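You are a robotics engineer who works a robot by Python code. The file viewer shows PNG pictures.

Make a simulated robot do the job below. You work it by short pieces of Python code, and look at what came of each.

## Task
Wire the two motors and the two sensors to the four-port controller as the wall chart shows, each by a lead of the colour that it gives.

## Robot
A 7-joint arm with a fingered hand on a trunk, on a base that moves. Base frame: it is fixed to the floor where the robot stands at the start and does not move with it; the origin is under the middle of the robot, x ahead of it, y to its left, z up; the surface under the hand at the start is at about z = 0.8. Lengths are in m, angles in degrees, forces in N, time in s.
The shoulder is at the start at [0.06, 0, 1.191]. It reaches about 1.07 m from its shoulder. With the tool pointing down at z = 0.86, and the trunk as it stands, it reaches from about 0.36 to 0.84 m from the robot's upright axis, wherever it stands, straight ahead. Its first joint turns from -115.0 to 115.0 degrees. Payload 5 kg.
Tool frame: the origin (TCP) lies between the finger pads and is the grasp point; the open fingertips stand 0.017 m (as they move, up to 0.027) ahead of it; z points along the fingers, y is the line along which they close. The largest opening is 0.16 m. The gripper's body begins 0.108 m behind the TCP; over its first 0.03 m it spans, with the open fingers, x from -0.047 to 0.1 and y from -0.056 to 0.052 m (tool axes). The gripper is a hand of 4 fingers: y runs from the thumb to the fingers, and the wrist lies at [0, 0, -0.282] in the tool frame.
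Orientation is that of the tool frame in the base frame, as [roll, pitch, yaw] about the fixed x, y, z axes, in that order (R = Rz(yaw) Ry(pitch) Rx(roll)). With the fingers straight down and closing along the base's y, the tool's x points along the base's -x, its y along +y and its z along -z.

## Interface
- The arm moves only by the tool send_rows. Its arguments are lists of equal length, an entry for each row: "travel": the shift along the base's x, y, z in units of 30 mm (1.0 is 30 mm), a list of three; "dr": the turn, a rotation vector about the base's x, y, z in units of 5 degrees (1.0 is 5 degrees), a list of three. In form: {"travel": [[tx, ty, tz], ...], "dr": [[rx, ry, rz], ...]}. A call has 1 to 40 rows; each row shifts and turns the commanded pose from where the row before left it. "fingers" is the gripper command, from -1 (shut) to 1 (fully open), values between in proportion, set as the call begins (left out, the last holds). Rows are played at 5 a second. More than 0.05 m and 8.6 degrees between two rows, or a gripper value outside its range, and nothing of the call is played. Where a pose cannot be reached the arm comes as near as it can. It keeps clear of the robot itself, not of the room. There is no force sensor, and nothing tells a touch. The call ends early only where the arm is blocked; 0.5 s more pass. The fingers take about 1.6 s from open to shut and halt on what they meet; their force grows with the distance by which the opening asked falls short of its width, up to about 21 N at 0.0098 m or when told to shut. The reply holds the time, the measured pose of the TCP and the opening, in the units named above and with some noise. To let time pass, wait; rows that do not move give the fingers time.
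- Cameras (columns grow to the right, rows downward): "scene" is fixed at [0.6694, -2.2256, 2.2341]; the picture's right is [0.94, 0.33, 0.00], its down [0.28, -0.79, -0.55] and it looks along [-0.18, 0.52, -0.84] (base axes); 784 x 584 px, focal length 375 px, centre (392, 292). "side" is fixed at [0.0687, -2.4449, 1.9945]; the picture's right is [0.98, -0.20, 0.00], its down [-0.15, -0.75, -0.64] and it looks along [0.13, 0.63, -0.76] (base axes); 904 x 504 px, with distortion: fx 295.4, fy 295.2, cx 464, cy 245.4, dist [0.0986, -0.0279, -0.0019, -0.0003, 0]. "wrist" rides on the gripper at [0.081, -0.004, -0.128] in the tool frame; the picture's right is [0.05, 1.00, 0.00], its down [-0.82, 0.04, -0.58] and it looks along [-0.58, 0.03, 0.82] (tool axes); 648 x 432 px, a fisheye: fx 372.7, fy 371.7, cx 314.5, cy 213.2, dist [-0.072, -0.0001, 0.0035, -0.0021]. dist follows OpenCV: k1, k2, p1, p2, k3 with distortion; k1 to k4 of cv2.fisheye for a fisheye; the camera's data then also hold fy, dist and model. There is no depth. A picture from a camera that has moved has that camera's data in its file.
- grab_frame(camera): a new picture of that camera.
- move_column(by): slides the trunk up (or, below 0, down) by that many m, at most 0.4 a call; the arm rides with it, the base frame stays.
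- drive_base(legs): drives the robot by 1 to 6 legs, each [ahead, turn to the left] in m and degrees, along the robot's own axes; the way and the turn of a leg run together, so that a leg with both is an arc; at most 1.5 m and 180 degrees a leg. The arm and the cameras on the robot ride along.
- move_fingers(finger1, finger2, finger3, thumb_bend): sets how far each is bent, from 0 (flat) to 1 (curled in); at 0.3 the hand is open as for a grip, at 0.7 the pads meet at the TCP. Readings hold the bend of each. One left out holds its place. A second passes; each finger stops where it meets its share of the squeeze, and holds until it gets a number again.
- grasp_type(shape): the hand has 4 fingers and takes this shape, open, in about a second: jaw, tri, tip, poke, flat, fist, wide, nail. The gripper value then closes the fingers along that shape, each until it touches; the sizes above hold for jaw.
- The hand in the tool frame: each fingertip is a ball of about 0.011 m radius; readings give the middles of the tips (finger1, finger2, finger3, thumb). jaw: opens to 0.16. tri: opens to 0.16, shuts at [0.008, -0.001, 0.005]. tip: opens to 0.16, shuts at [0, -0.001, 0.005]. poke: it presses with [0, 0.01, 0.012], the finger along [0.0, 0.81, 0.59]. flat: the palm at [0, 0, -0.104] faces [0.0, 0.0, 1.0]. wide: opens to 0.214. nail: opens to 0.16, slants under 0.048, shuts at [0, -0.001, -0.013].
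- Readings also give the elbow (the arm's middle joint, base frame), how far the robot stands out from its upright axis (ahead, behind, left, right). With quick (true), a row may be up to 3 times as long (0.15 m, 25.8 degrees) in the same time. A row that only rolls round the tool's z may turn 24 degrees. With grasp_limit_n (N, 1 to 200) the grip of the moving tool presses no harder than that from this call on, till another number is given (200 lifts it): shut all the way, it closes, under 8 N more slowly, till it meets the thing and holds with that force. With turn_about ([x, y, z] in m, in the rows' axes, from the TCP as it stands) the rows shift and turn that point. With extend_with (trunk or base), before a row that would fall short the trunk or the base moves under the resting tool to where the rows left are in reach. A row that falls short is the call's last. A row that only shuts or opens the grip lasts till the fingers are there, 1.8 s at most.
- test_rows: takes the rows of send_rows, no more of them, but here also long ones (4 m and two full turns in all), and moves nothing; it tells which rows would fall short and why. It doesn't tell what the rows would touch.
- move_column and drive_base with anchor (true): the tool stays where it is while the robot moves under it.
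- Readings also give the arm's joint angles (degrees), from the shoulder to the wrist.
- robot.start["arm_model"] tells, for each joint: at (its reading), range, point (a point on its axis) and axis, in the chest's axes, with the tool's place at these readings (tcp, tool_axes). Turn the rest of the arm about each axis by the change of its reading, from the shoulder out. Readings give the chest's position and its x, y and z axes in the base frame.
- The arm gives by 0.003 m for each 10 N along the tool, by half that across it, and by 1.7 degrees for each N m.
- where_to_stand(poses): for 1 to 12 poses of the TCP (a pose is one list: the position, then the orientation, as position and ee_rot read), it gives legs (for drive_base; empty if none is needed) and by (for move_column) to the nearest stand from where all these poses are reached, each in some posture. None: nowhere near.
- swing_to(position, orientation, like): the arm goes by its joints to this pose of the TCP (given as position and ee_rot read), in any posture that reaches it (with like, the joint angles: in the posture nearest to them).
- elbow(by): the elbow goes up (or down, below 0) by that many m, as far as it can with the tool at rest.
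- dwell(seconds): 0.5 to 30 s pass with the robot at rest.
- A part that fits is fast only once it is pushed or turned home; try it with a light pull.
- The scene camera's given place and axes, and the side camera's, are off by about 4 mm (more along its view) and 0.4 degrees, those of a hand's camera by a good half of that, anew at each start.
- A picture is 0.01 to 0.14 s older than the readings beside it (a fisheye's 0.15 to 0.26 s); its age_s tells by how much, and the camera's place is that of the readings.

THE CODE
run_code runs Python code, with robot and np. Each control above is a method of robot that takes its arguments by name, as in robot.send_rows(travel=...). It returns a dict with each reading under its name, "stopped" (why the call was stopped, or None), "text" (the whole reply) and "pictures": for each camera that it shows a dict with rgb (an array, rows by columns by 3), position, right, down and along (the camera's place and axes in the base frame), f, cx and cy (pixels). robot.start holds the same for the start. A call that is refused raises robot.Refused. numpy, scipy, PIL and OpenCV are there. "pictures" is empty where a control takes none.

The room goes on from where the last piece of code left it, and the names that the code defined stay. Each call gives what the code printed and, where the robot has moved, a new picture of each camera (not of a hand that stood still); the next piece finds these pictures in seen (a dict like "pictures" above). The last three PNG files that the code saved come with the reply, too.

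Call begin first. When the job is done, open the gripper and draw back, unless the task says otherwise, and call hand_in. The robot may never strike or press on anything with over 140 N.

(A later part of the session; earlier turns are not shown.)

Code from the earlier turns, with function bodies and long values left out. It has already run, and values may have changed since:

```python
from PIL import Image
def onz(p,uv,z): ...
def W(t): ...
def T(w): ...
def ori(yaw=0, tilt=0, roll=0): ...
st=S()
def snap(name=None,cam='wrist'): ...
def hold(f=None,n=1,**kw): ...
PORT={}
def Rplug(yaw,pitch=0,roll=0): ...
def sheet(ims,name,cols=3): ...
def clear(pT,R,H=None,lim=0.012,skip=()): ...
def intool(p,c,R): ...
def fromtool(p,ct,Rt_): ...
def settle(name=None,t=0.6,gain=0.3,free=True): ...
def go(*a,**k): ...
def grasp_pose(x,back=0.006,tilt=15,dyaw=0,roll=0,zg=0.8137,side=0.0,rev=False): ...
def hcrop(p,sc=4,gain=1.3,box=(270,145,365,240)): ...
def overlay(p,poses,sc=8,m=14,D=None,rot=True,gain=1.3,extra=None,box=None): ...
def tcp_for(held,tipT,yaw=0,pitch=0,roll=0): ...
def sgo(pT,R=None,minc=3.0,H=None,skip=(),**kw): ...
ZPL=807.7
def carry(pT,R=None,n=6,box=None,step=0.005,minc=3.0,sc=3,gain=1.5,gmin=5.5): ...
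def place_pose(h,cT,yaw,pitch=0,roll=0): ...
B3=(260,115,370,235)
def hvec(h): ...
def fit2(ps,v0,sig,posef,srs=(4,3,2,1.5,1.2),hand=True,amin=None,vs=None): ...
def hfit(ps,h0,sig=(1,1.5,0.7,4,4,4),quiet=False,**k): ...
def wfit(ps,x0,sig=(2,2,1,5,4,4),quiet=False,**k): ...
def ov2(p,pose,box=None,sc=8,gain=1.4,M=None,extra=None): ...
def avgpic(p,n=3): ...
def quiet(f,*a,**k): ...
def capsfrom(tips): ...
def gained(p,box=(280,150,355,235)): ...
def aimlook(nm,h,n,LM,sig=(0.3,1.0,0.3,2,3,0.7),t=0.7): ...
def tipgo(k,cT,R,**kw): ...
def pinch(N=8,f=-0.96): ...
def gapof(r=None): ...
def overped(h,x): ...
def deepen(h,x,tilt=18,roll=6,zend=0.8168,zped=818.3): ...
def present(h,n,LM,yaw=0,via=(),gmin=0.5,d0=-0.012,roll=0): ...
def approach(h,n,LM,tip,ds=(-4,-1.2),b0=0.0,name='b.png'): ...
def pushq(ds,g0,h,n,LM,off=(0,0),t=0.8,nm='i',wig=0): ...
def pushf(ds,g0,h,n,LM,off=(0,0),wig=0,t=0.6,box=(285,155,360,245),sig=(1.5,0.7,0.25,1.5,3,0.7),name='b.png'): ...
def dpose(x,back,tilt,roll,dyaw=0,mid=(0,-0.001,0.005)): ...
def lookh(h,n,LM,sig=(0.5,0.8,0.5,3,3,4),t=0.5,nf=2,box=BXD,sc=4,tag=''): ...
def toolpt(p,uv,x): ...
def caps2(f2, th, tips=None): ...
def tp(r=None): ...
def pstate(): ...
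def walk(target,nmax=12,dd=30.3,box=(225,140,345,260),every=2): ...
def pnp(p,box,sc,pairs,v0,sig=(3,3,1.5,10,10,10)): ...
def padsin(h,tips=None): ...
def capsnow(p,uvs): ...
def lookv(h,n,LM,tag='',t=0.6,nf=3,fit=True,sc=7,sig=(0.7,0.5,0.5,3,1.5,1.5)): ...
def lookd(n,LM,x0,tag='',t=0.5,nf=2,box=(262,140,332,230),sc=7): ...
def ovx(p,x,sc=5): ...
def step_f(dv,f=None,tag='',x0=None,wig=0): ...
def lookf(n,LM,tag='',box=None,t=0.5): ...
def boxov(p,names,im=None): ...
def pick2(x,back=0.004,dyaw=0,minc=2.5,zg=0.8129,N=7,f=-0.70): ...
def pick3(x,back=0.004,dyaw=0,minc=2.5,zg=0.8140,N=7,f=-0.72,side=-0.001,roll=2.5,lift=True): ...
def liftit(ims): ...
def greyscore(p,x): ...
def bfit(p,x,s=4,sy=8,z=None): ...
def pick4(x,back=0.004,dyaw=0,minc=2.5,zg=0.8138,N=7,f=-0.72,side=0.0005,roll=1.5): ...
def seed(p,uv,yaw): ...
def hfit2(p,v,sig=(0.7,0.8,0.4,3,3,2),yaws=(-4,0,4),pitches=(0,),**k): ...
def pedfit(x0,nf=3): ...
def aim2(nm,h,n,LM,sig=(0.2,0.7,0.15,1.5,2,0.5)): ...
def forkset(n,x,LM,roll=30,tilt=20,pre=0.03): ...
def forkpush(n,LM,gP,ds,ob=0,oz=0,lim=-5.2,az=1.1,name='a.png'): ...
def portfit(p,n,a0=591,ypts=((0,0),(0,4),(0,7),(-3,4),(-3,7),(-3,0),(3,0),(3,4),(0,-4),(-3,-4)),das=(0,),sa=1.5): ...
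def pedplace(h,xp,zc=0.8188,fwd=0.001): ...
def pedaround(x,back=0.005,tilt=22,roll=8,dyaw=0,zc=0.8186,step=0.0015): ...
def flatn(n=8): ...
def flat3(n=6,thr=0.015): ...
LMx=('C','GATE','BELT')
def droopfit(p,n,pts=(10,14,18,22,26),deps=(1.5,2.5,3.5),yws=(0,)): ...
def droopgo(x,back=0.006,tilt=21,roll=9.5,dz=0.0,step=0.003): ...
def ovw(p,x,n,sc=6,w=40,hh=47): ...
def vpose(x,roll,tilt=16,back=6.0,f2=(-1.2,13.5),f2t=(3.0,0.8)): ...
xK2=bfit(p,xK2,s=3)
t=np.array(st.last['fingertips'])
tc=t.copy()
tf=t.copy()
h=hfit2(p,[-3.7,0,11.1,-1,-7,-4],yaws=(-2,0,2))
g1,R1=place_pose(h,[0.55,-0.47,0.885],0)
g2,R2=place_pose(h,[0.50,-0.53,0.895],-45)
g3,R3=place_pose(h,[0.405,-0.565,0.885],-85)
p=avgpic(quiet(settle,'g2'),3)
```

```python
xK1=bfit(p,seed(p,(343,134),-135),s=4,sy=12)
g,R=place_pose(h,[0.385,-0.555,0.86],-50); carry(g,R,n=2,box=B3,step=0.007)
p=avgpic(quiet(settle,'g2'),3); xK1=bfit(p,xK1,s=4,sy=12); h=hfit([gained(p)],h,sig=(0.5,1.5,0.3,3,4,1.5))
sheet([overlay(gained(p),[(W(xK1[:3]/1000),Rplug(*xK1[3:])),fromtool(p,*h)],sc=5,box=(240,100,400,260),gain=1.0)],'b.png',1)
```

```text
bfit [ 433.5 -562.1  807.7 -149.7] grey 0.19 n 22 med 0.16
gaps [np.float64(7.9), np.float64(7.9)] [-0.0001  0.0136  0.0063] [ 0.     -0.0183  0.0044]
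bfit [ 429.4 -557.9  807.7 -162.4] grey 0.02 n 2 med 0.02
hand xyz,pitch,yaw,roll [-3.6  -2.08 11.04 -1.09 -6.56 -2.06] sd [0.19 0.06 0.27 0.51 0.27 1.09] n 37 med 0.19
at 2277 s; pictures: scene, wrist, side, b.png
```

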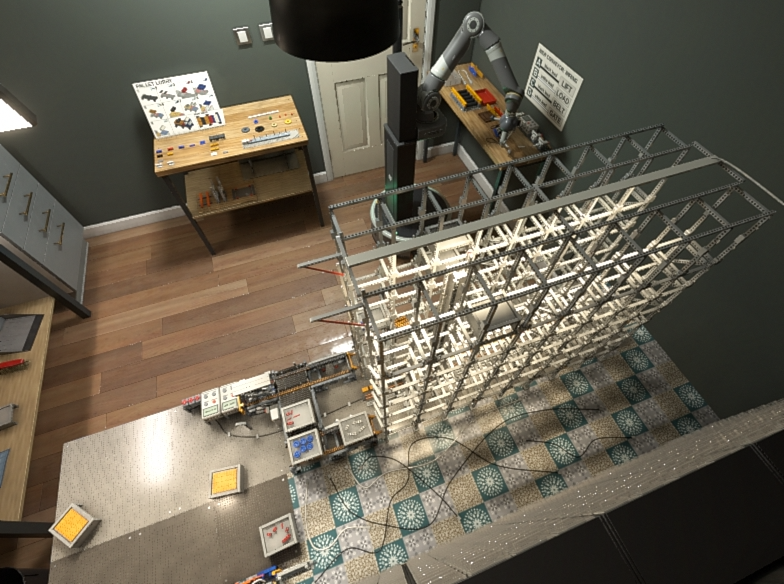

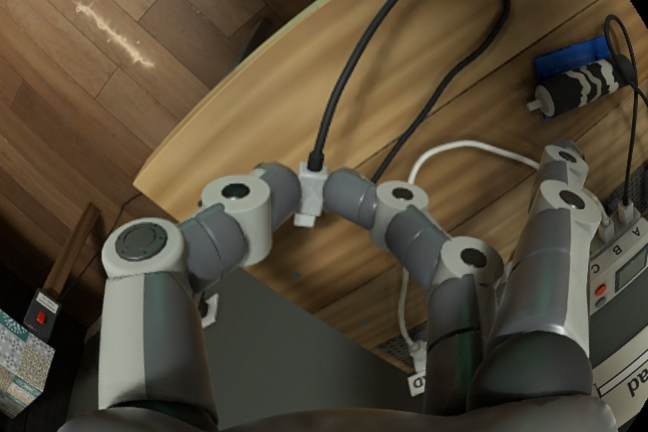

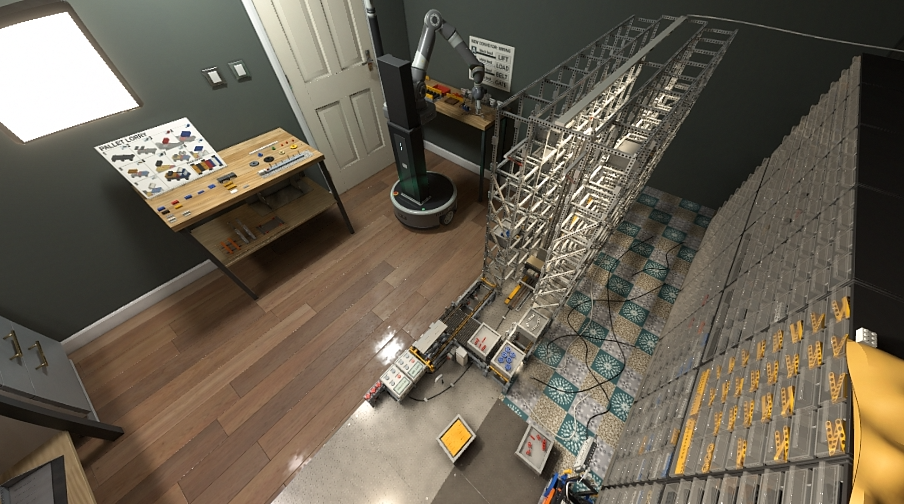

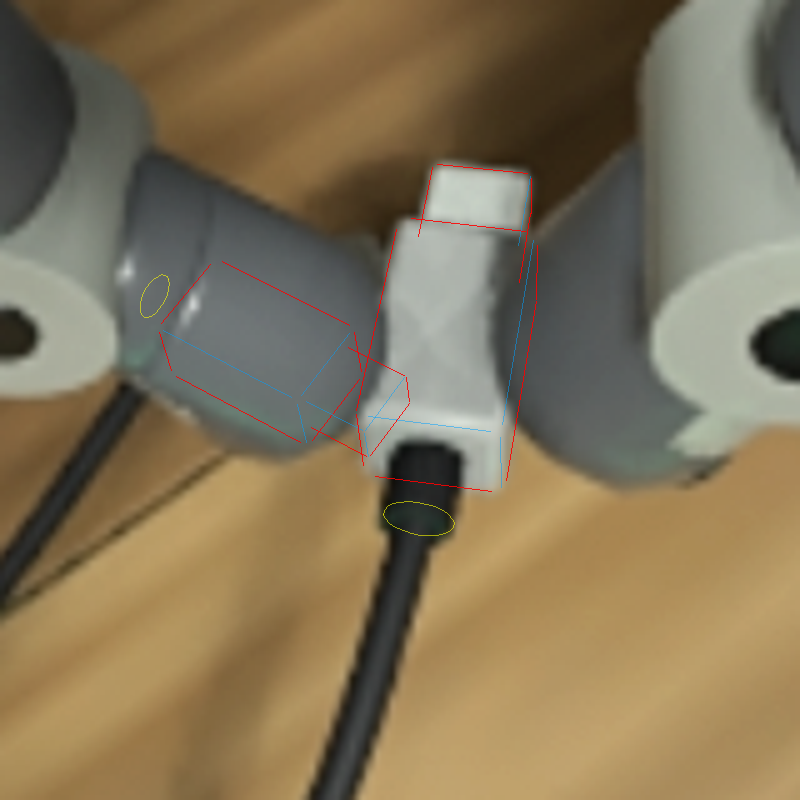

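```python
g,R=place_pose(h,[0.383,-0.548,0.822],-50); carry(g,R,n=2,box=B3,step=0.007,minc=2)
p=avgpic(quiet(settle,'g2'),3); q=gained(p)
Image.fromarray(q['rgb']).crop((220,120,440,300)).resize((1100,900),Image.BICUBIC).save('a.png')
```

```text
clear {'f1/axle': 7.2}
gaps [np.float64(7.9), np.float64(7.9)] [-0.0001  0.0136  0.0063] [ 0.     -0.0183  0.0044]
at 2280 s; pictures: scene, wrist, side, a.png
```

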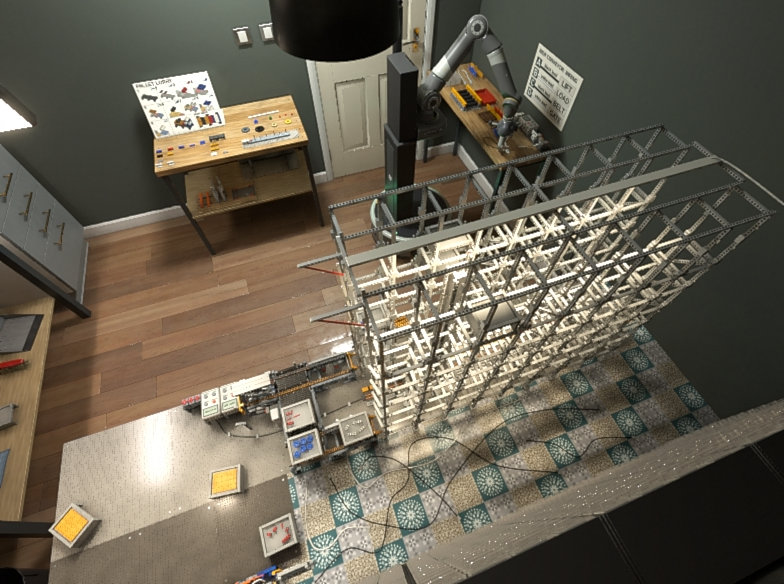

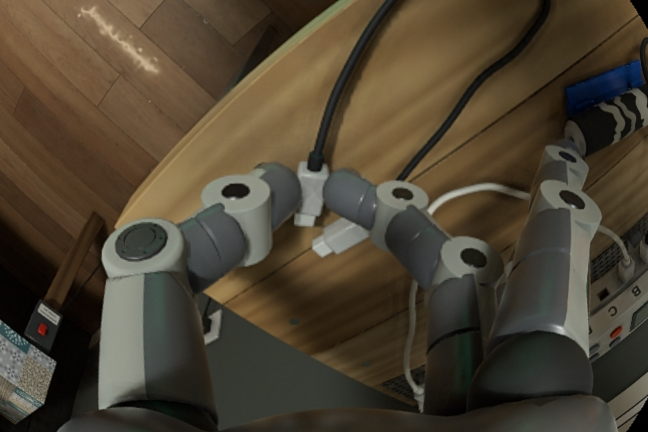

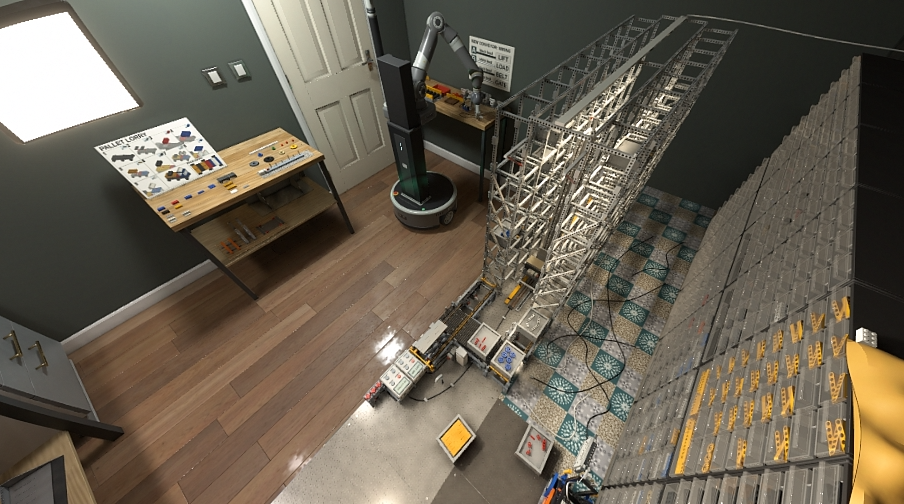

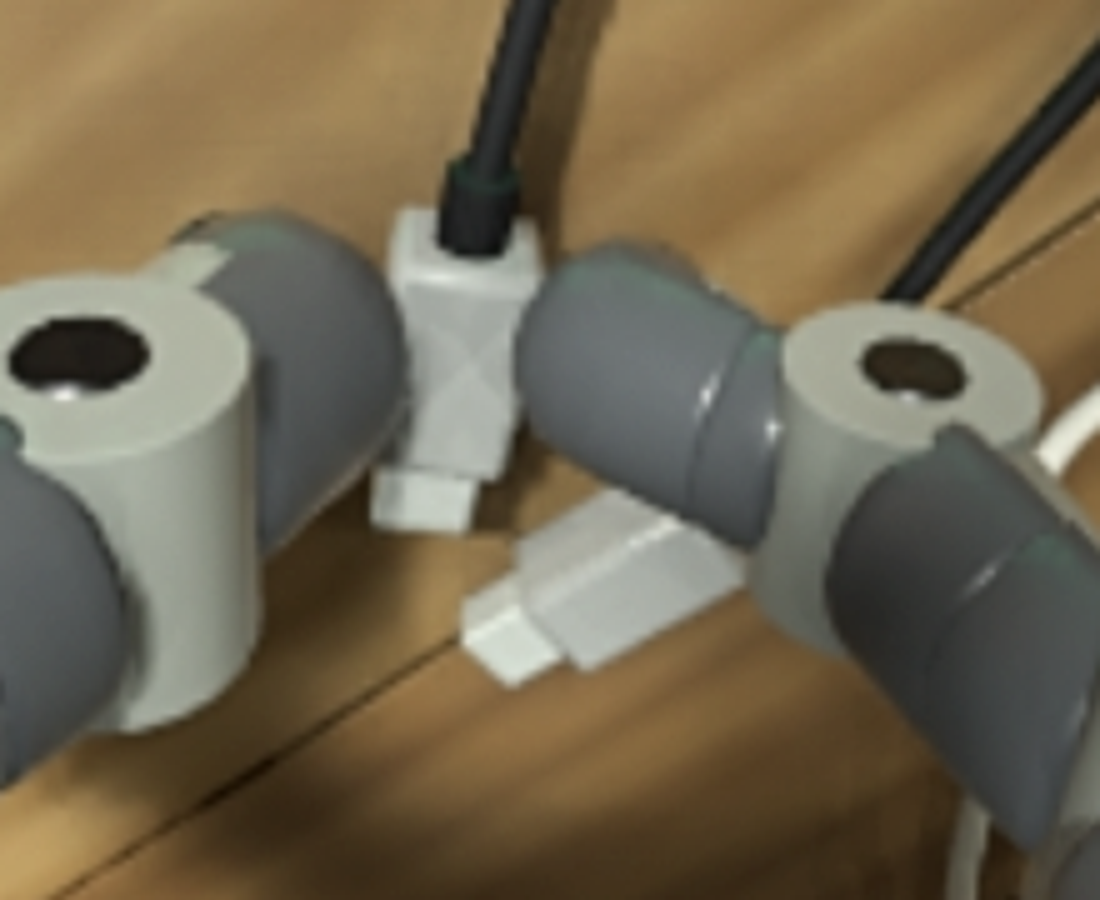

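```python
xK1=bfit(p,seed(p,(349,239),-100),s=4,sy=12)
sheet([overlay(q,[(W(xK1[:3]/1000),Rplug(*xK1[3:]))],sc=7,box=(290,190,400,280),gain=1.0)],'b.png',1)
```

```text
bfit [ 424.2 -557.6  807.7  -93.4] grey 0.22 n 41 med 0.14
at 2280 s; pictures: b.png
```

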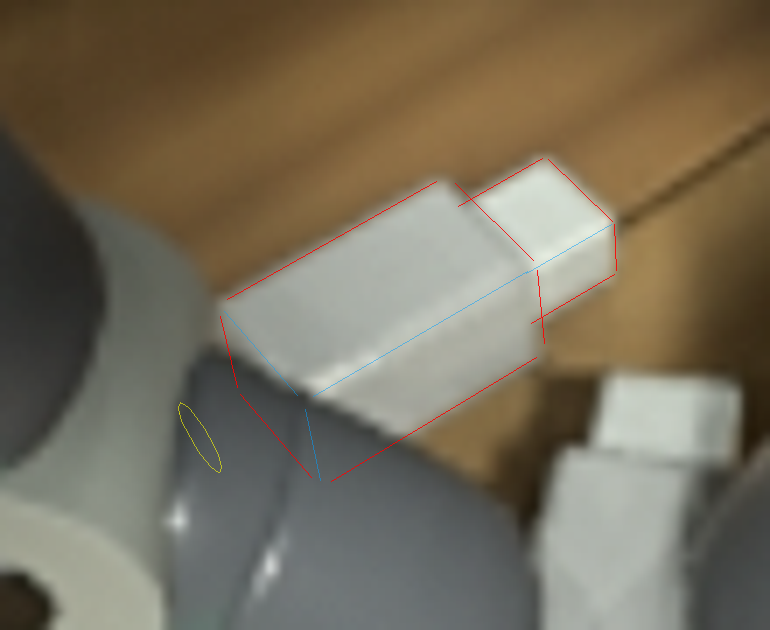

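```python
g,R=place_pose(h,[0.400,-0.552,0.836],-68); carry(g,R,n=2,box=B3,step=0.005,minc=2)
p=avgpic(quiet(settle,'g2'),3); q=gained(p); im1=Image.fromarray(q['rgb']).crop((250,120,410,280)).resize((640,640),Image.BICUBIC).rotate(180)
g,R=place_pose(h,[0.424,-0.548,0.838],-80); carry(g,R,n=2,box=B3,step=0.005,minc=2)
p=avgpic(quiet(settle,'g2'),3); q=gained(p)
sheet([im1,overlay(q,[(W(xK1[:3]/1000),Rplug(*xK1[3:]))],sc=4,box=(250,120,410,280),gain=1.0)],'b.png',2)
```

```text
clear {'f1/axle': 7.0}
gaps [np.float64(7.9), np.float64(7.9)] [-0.0001  0.0136  0.0063] [ 0.     -0.0183  0.0044]
gaps [np.float64(7.9), np.float64(7.0)] [-0.0003  0.0127  0.0062] [ 0.     -0.0183  0.0044]
at 2286 s; pictures: scene, wrist, side, b.png
```

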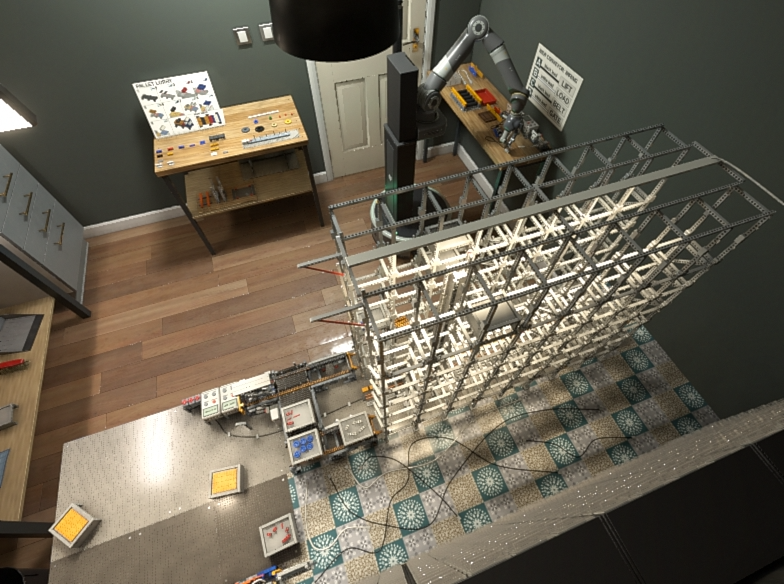

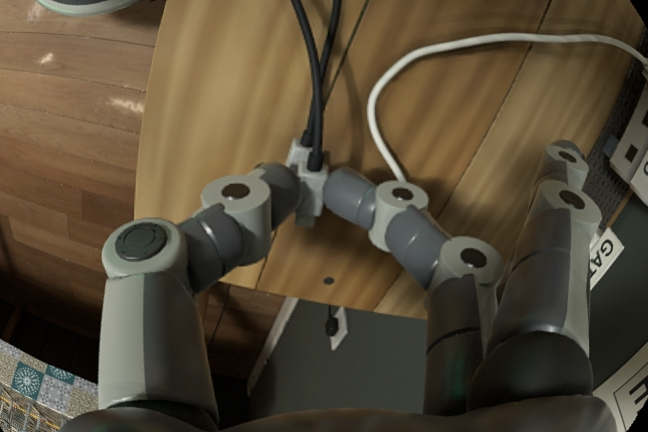

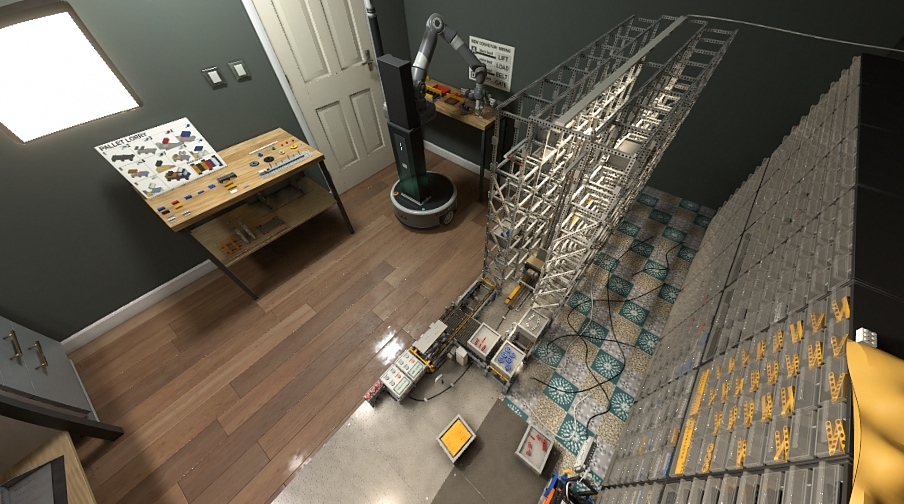

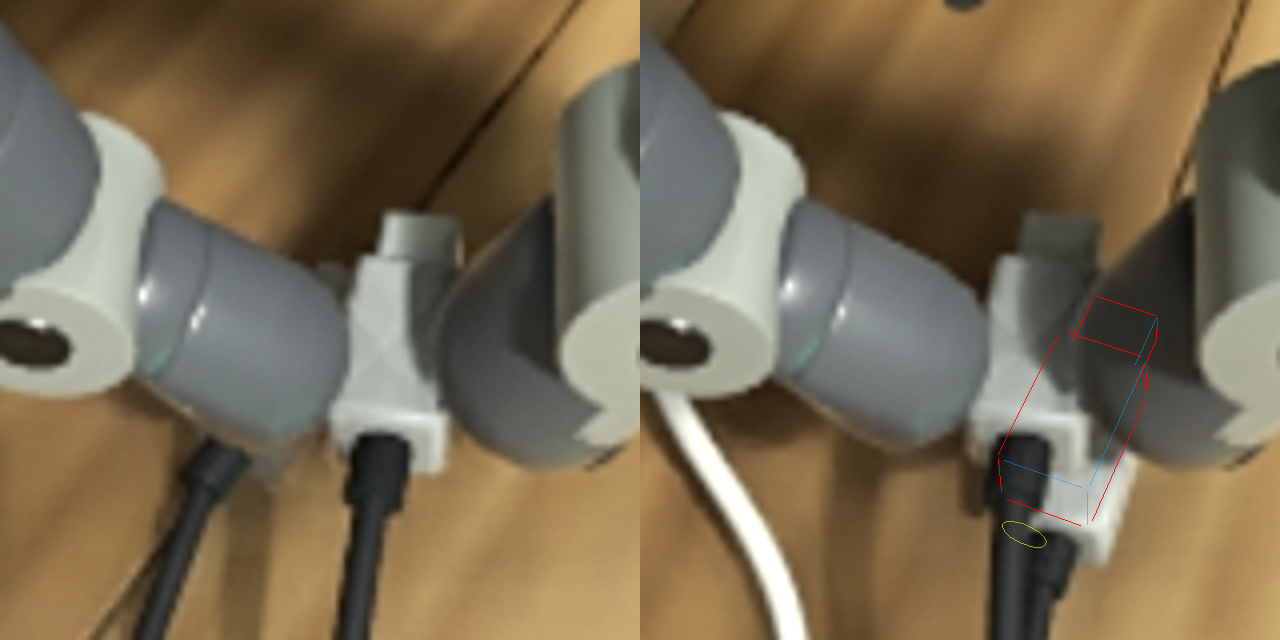

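```python
def uvof(px,box,sc): return np.array([box[2]-px[0]/sc-0.5,box[3]-px[1]/sc-0.5])
bxx=(250,120,410,280)
d=T(onz(p,uvof((1108-640,530),bxx,4),0.8131))-T(onz(p,uvof((1088-640,487),bxx,4),0.8131)); print(d)
def pedrefit(p,x0,r=1.0,yaws=(-4,0,4)):
    q=gained(p); best=None
    for da in (-r,0,r):
      for db in (-r,0,r):
        for yw in yaws:
            x=wfit([q],[x0[0]+da,x0[1]+db,ZPL,x0[3]+yw,0,0],sig=(1,1,0.05,3,0.05,0.05),srs=(2,1.5,1.2),quiet=True); s=fit2.n/(fit2.med+0.15)
            if best is None or s>best[0]: best=(s,x,fit2.n,fit2.med)
    print(np.round(best[1],1),best[2:]); return best[1]
x0=xK1+np.r_[d[:2]*1000,0,0,0,0]; print(x0); xp=pedrefit(p,x0)
sheet([overlay(q,[(W(x[:3]/1000),Rplug(*x[3:]))],sc=7,box=(270,120,350,210),gain=1.0) for x in (x0,xp)],'b.png',2)
```

```text
[-0.00420862  0.00494201  0.        ]
[ 419.99929089 -552.66541581  807.70470696  -93.39654049   -0.00150609   -0.00077796]
[ 421.6 -552.   807.7  -87.5    0.    -0. ] (29, 0.18236048194673088)
at 2286 s; pictures: b.png
```

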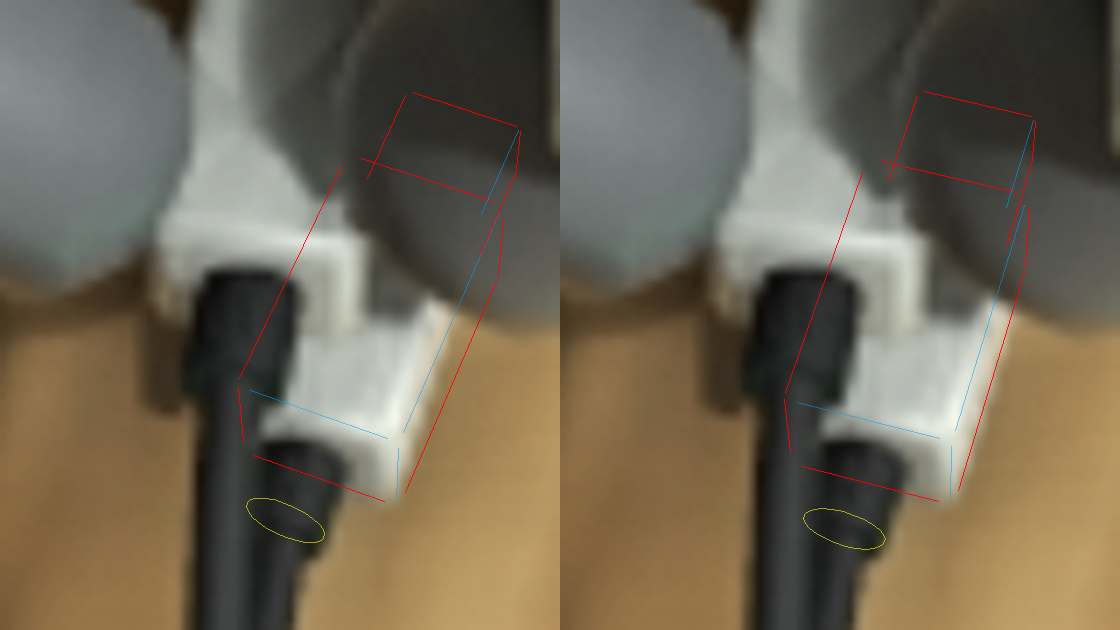

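```python
xq=xp.copy(); xq[3]=-78
x,hh,ims=pedplace(h,xq,fwd=0.0015)
sheet(ims+[overlay(gained(pedfit.p),[(W(xp[:3]/1000),Rplug(*xp[3:]))],sc=4,box=B3,gain=1.0),pedfit.raw],'a.png',3)
```

```text
gaps [np.float64(7.0), np.float64(7.0)] [-0.0003  0.0127  0.0062] [ 0.     -0.0183  0.0044]
[ 422.  -555.1  818.6  -77.3    1.5   -0.1] [-5.  -2.  11.8  0.5 -6.  -0.9] [-6.2 14.1  5.9] [ -3.2 -16.8   7.2] f2 [12.7  6.2] th [-18.3   4.4] dist 31.1 ang 3.3 bend [0.1, 0.69, 0.09, 0.67]
at 2291 s; pictures: scene, wrist, side, a.png
```

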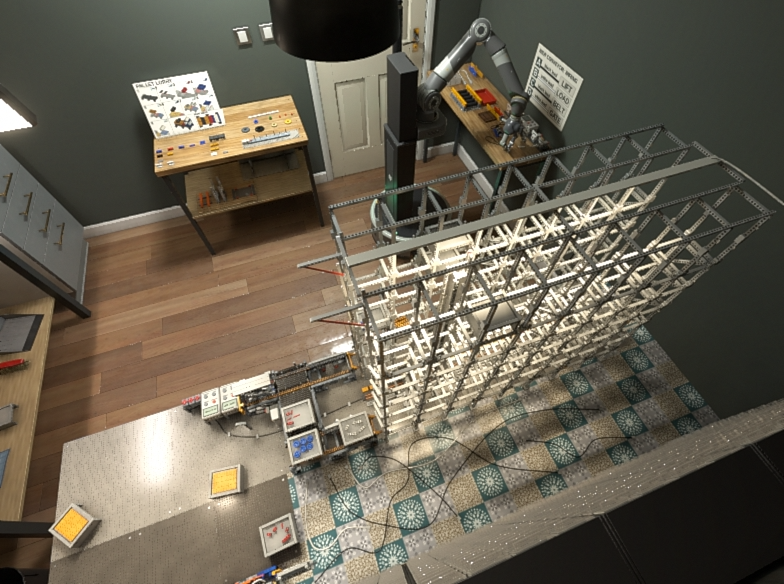

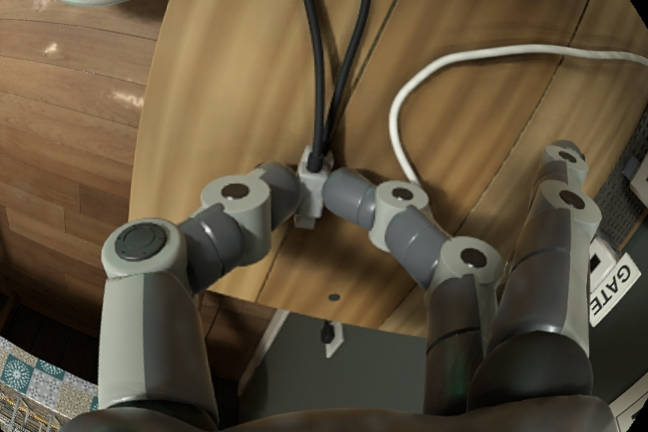

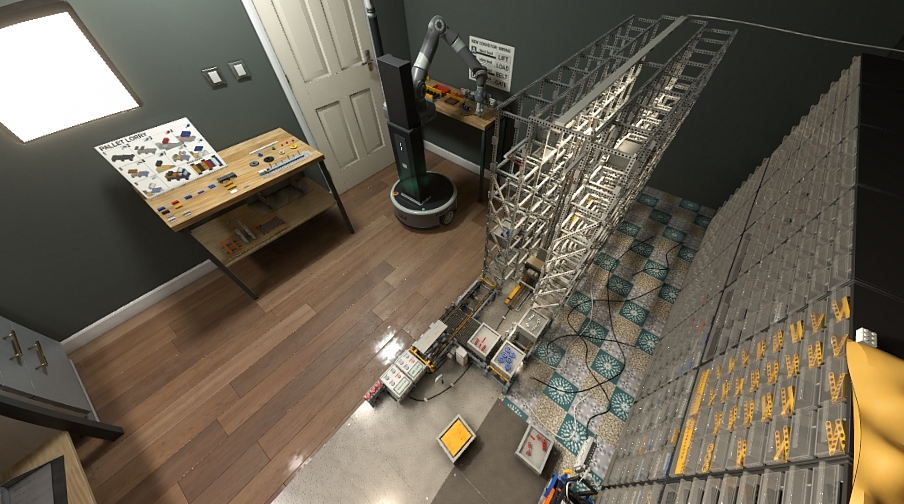

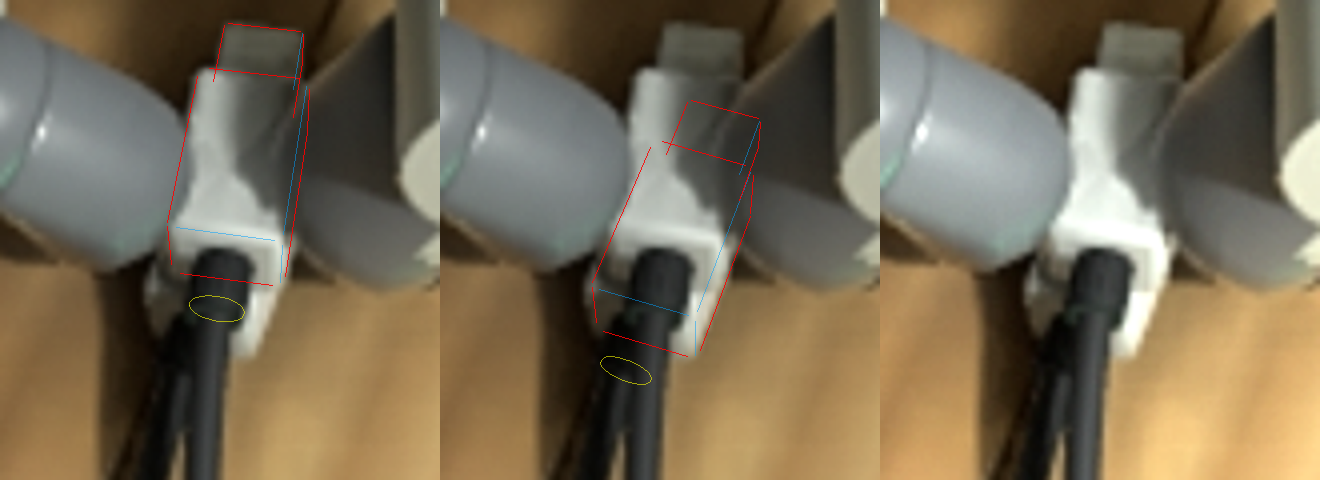

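```python
go(T(st.p)+[0,0,-0.001],step=0.001)
hold(-0.79,3,grasp_limit_n=200)
def pedfit2(x0,yaws=(0,6,12,-6)):
    p=avgpic(quiet(settle,'g',gain=0,free=False),3); q=gained(p); best=None; u=np.array([np.cos(np.radians(x0[3])),np.sin(np.radians(x0[3]))])
    for yw in yaws:
      for da in (-1.5,0,1.5):
        for db in (-1,1):
            xx=wfit([q],[x0[0]+da*u[0]-db*u[1],x0[1]+da*u[1]+db*u[0],818.6,x0[3]+yw,0,0],sig=(1.2,1.2,0.3,3,1.5,1.5),quiet=True,srs=(2.5,2,1.5,1.2)); s=fit2.n/(fit2.med+0.2)
            if best is None or s>best[0]: best=(s,xx)
    xx=best[1]; hh=intool(p,W(xx[:3]/1000),Rplug(*xx[3:])); print(np.round(xx,1),np.round(hvec(hh),1),*padsin(hh),tp())
    pedfit.im=ov2(q,fromtool(p,*hh),box=B3,sc=4,gain=1.0); pedfit.raw=hcrop(q,4,1.3,B3); pedfit.p=p; return xx,hh
x,hh=pedfit2(x); sheet([pedfit.im,pedfit.raw],'a.png',2)
```

```text
[ 423.1 -554.2  818.6  -63.5    0.2    0.2] [-3.9 -0.7  8.3 -0.9  7.7 -0.4] [-1.5 20.3  2.1] [ -6.1 -19.7   3.9] f2 [19.3  6.3] th [-21.    4.2] dist 40.4 ang 3.0 bend [0.02, 0.66, 0.02, 0.65]
at 2294 s; pictures: scene, wrist, side, a.png
```

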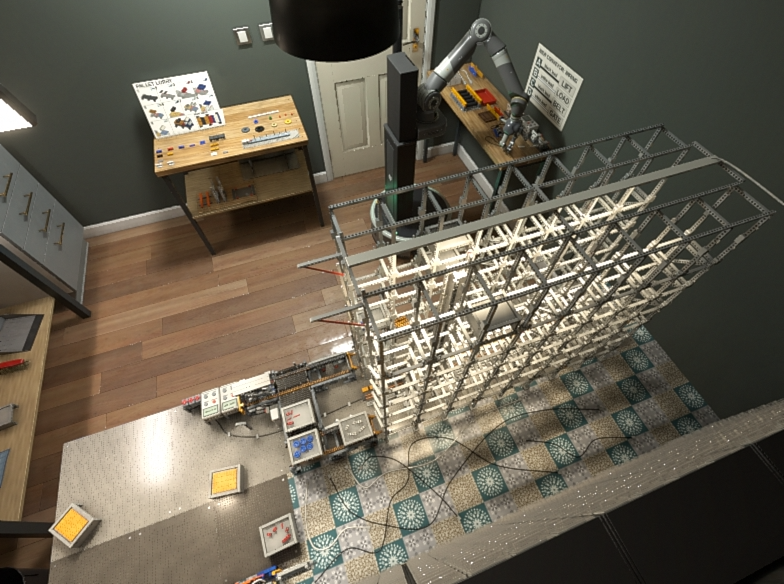

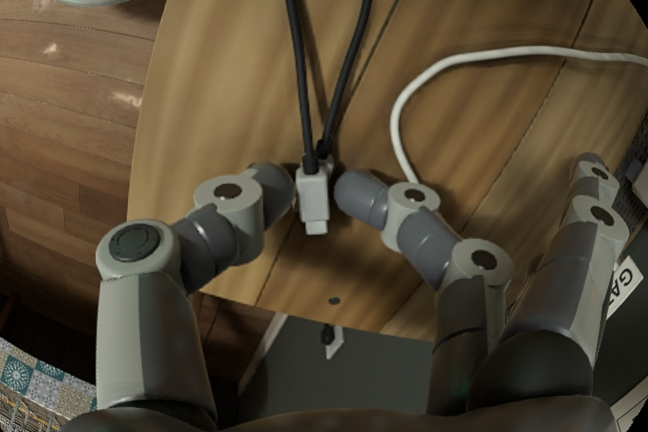

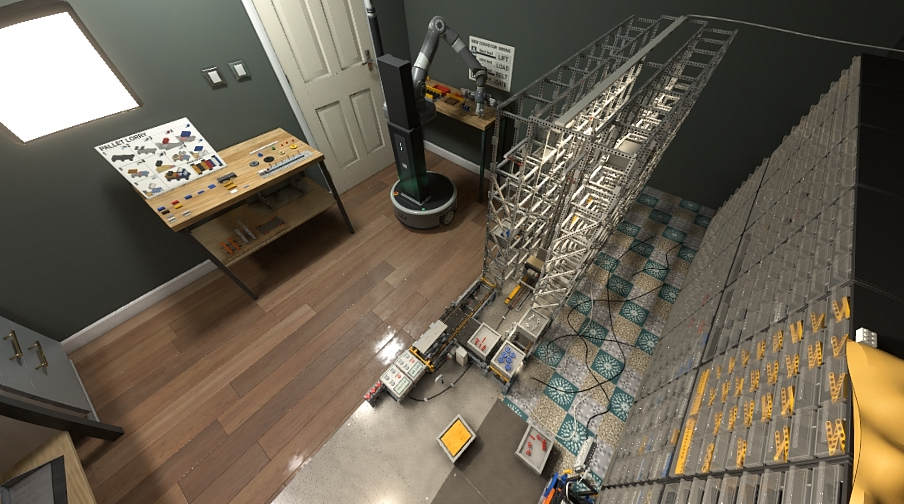

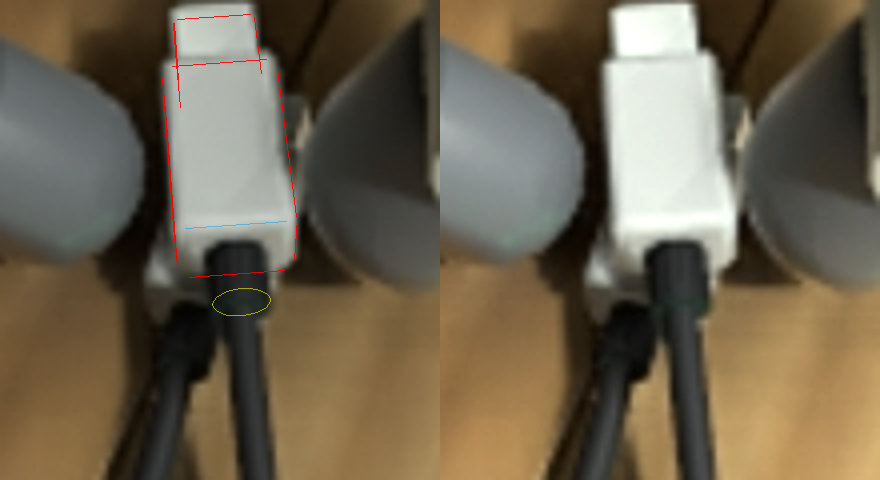

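```python
x=np.array([423.3,-554.7,818.6,-63.5,0,0])
pedaround(x,back=0.0055,dyaw=-4,tilt=12,roll=4,zc=0.8208)
x,hh=pedfit2(x,yaws=(0,4,-4)); ims=[pedfit.im]
pedaround(x,back=0.0058,dyaw=-2,tilt=22,roll=7.5,zc=0.8193)
x,hh=pedfit2(x,yaws=(0,4,-4)); sheet(ims+[pedfit.im,pedfit.raw],'a.png',3)
```

```text
clear {'th/table': 5.1, 'f2/table': 7.9}
[ 423.7 -554.   819.   -63.1    4.3   -0.7] [-5.   0.9  7.2 -7.9  4.7 -4.5] [-3.8 18.7  1.6] [ -6.6 -21.6   0.7] f2 [19.3  6.3] th [-21.    4.2] dist 40.4 ang 3.0 bend [0.02, 0.66, 0.02, 0.65]
clear {'f2/table': 7.7, 'th/table': 2.3}
[ 424.4 -552.6  818.8  -60.2   -2.4   -0.2] [ -4.5   0.6   6.6 -25.    4.7  -8. ] [-2.9 19.   0.9] [ -6.4 -21.1  -2.5] f2 [19.3  6.3] th [-21.    4.2] dist 40.4 ang 3.0 bend [0.02, 0.66, 0.02, 0.65]
at 2297 s; pictures: scene, wrist, side, a.png
```

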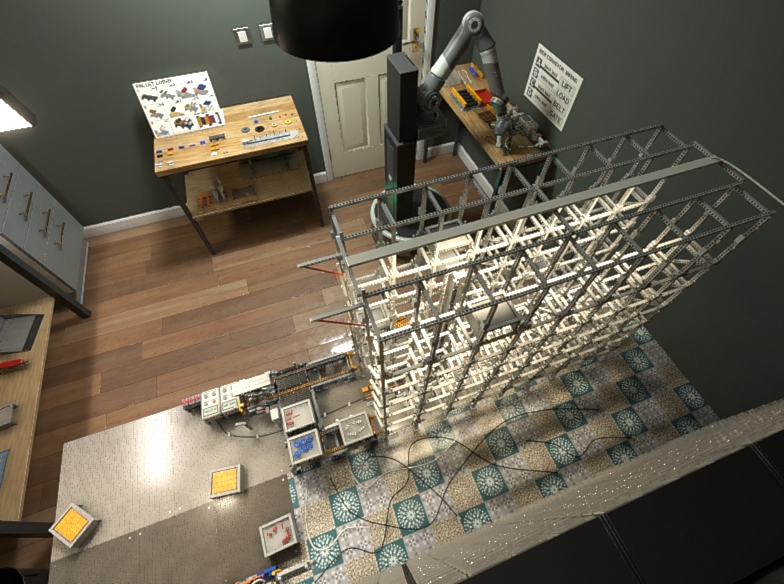

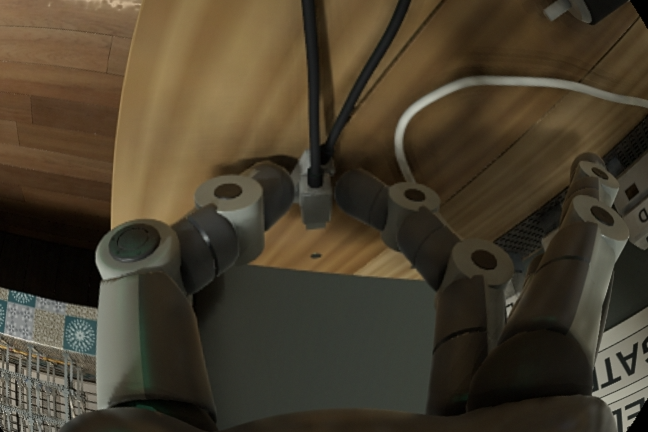

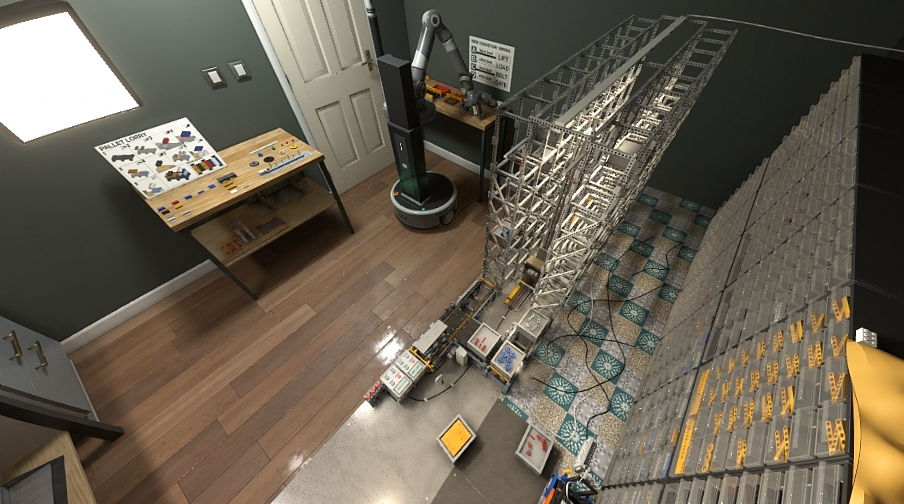

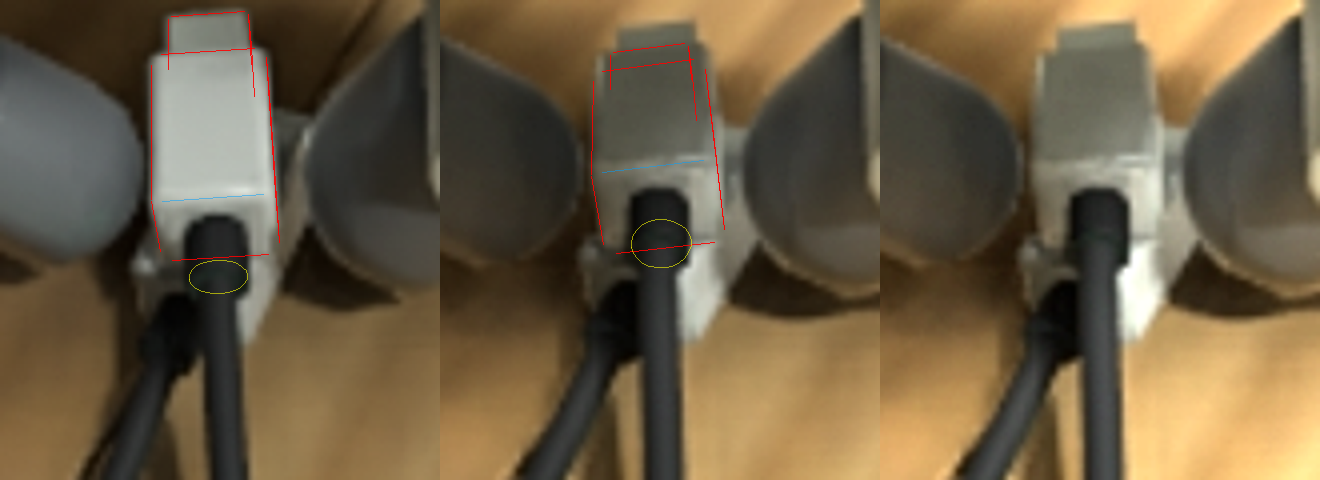

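```python
u=np.array([np.cos(np.radians(-63)),np.sin(np.radians(-63)),0]); go(T(st.p)+u*0.0008+[0,0,0.0002],step=0.001)
pinch(7); print('gap',gapof())
ims=[hcrop(gained(snap()),4,1.0,B3)]
ims+=carry(T(st.p)+[0,0,0.004],n=1,box=B3,sc=4,minc=-3,step=0.001,gmin=3)
ims+=carry(T(st.p)+[0,0,0.025],n=1,box=B3,sc=4,minc=-3,gmin=3)
hold(None,1,grasp_limit_n=13); flat3(3)
p=avgpic(quiet(settle,'g8'),3); h=hfit2(p,[-5.8,0,7.3,-17,0,-7],pitches=(-4,0,4),yaws=(-2,0,2))
sheet(ims+[ov2(gained(p),fromtool(p,*h),box=B3,sc=4,gain=1.0)],'a.png',4)
```

```text
w 0.0117 bend [0.1, 0.68, 0.1, 0.67] tips [[0.0304, 0.1157, -0.0064], [-0.0005, 0.0148, 0.0047], [-0.0302, 0.1154, -0.0069], [-0.0003, -0.0169, 0.0036]] None
w 0.1262 bend [0.04, 0.68, 0.06, 0.67] tips [[0.0299, 0.1212, -0.0106], [0.0, 0.0147, 0.006], [-0.0299, 0.1186, -0.0093], [-0.0003, -0.0169, 0.0036]] None
gap 7.6
clear {'f2/table': 7.5, 'th/table': 3.6}
gaps [np.float64(7.6)] [0.     0.0147 0.006 ] [-0.0003 -0.0169  0.0036]
clear {'th/table': 7.6}
gaps [np.float64(7.6)] [0.     0.0147 0.006 ] [-0.0003 -0.0169  0.0036]
[0.0, 0.68, 0.0, 0.67]
w 0.1352 bend [0.0, 0.68, 0.0, 0.67] tips [[0.0303, 0.1288, -0.0192], [0.0, 0.0147, 0.006], [-0.0306, 0.1251, -0.015], [-0.0003, -0.0169, 0.0036]] None
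h [ -5.6   0.5   7.2 -18.5   0.9  -5.6] n 32 med 0.16 pads [-5.5 14.3  0.7] [ -6.4 -17.4   0. ]
at 2311 s; pictures: scene, wrist, side, a.png
```

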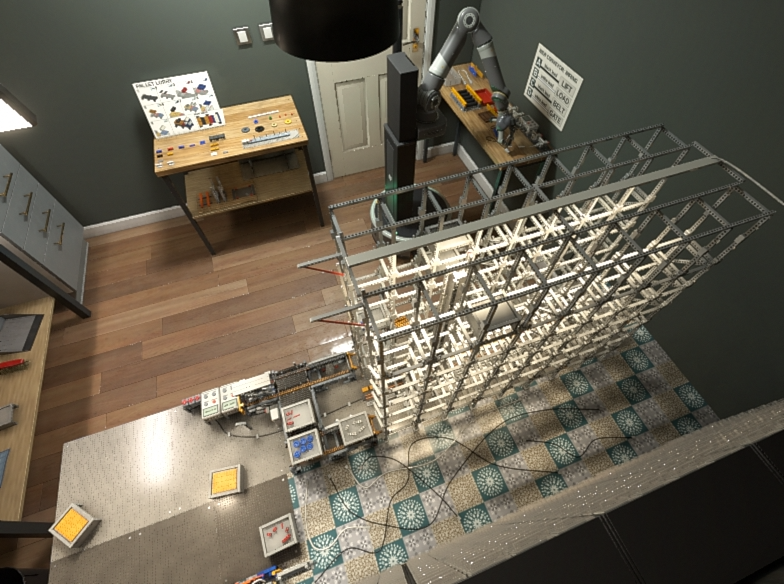

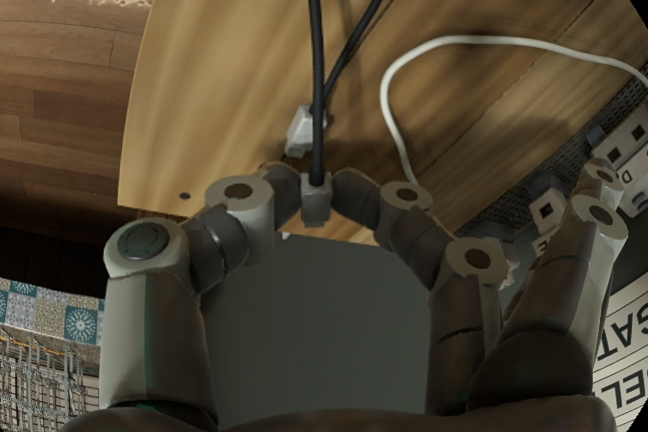

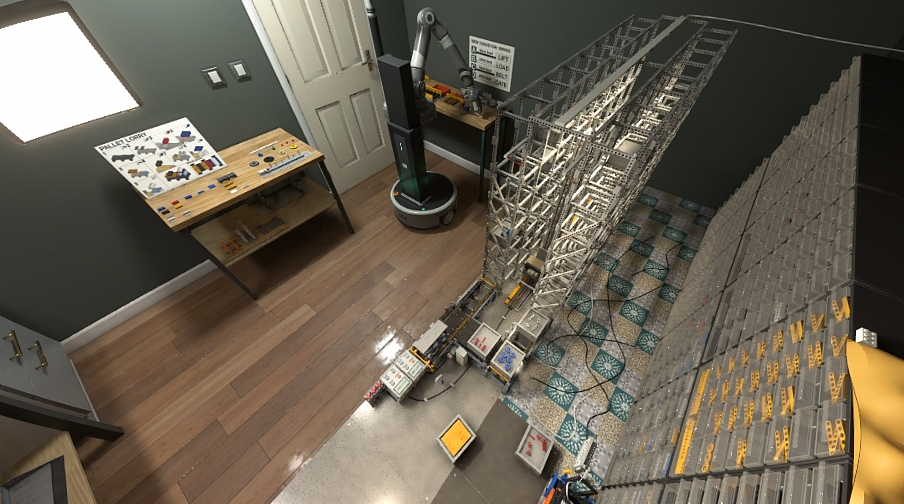

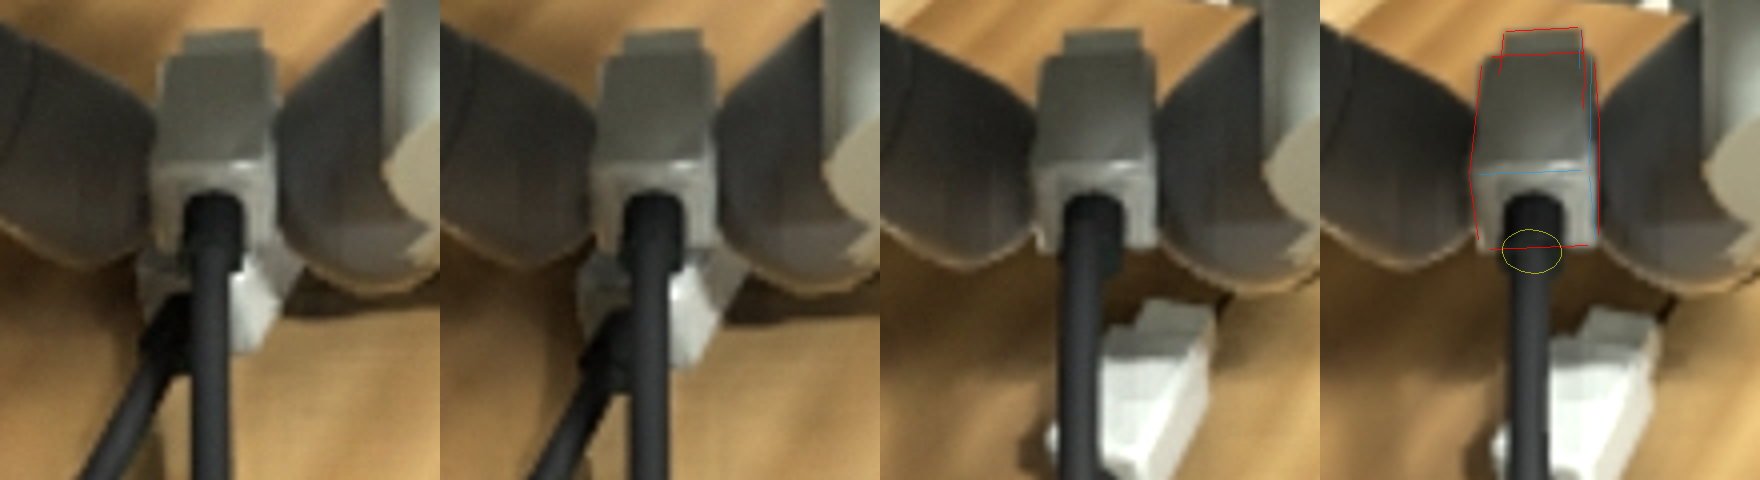

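```python
g,R=tcp_for(h,PORT['D']+[0.005,0,0],roll=4); print(clear(g,R,capsfrom(st.last['fingertips']),lim=0.008))
g1,R1=tcp_for(h,[0.45,-0.56,0.88],yaw=-52); g2,R2=tcp_for(h,[0.505,-0.52,0.885],yaw=-27); g3,R3=tcp_for(h,[0.555,-0.47,0.885],yaw=-5,roll=3)
p,h,tip=present(h,'D',LMx,via=[(g1,R1),(g2,R2),(g3,R3)],gmin=4,roll=4)
ims=[]; rel=tip
for d in (-5,-3,-1.3):
    go(T(st.p)+(np.array([d,0,0.1])-rel)/1000*[1,0.85,0.85],step=0.002 if d<-4 else 0.001)
    p,h,rel=aim2('l',h,'D',LMx,sig=(0.2,0.4,0.15,1.0,0.8,0.5)); ims.append(aimlook.im)
sheet(ims,'b.png',3)
```

```text
{'th/ctrl': 7.7, 'f3/LIFTlab': 6.0}
gaps [np.float64(7.6), np.float64(7.6)] [0.     0.0147 0.006 ] [-0.0003 -0.0169  0.0036]
gaps [np.float64(7.6), np.float64(7.6)] [0.     0.0147 0.006 ] [-0.0003 -0.0169  0.0036]
gaps [np.float64(7.6), np.float64(7.6)] [0.     0.0147 0.006 ] [-0.0003 -0.0169  0.0036]
gaps [np.float64(7.6), np.float64(7.6)] [0.     0.0147 0.006 ] [-0.0003 -0.0169  0.0036]
gaps [np.float64(7.6), np.float64(7.6)] [0.     0.0147 0.006 ] [-0.0003 -0.0169  0.0036]
l0 true-cmd [ 0.   -1.91  0.61] h [ -5.6   0.6   7.1 -17.4   0.8  -5.9] tip [-12.03  -1.9    0.99] ypr [-0.3  1.   3.9] port {'L': (-0.91, 156), 'R': (-1.03, 97), 'T': (-0.61, 119)}
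l true-cmd [ 0.77 -1.24  0.42] h [ -5.6   0.6   7.1 -17.3   0.9  -6. ] tip [-4.25  0.31  0.09] ypr [-0.3  1.1  3.6] port {'L': (-0.04, 147), 'R': (-0.02, 117), 'T': (0.43, 94)}
   rel [-4.25  0.34 -0.34]
l true-cmd [ 0.21 -1.89  0.12] h [ -5.6   0.6   7.1 -17.3   0.9  -6.2] tip [-3.57 -0.62  0.19] ypr [-0.3  1.2  3.5] port {'L': (-0.15, 45), 'R': (-0.37, 92), 'T': (-0.31, 62)}
   rel [-3.57 -0.36  0.5 ]
l true-cmd [-0.43 -1.56  0.25] h [ -5.5   0.6   7.1 -17.3   0.8  -6.3] tip [-1.97 -0.01 -0.  ] ypr [-0.3  1.2  3.4] port {'L': (-1.55, 27), 'R': (-0.69, 124), 'T': (-0.57, 54)}
   rel [-1.97 -0.01  0.57]
at 2331 s; pictures: scene, wrist, side, a.png, b.png
```

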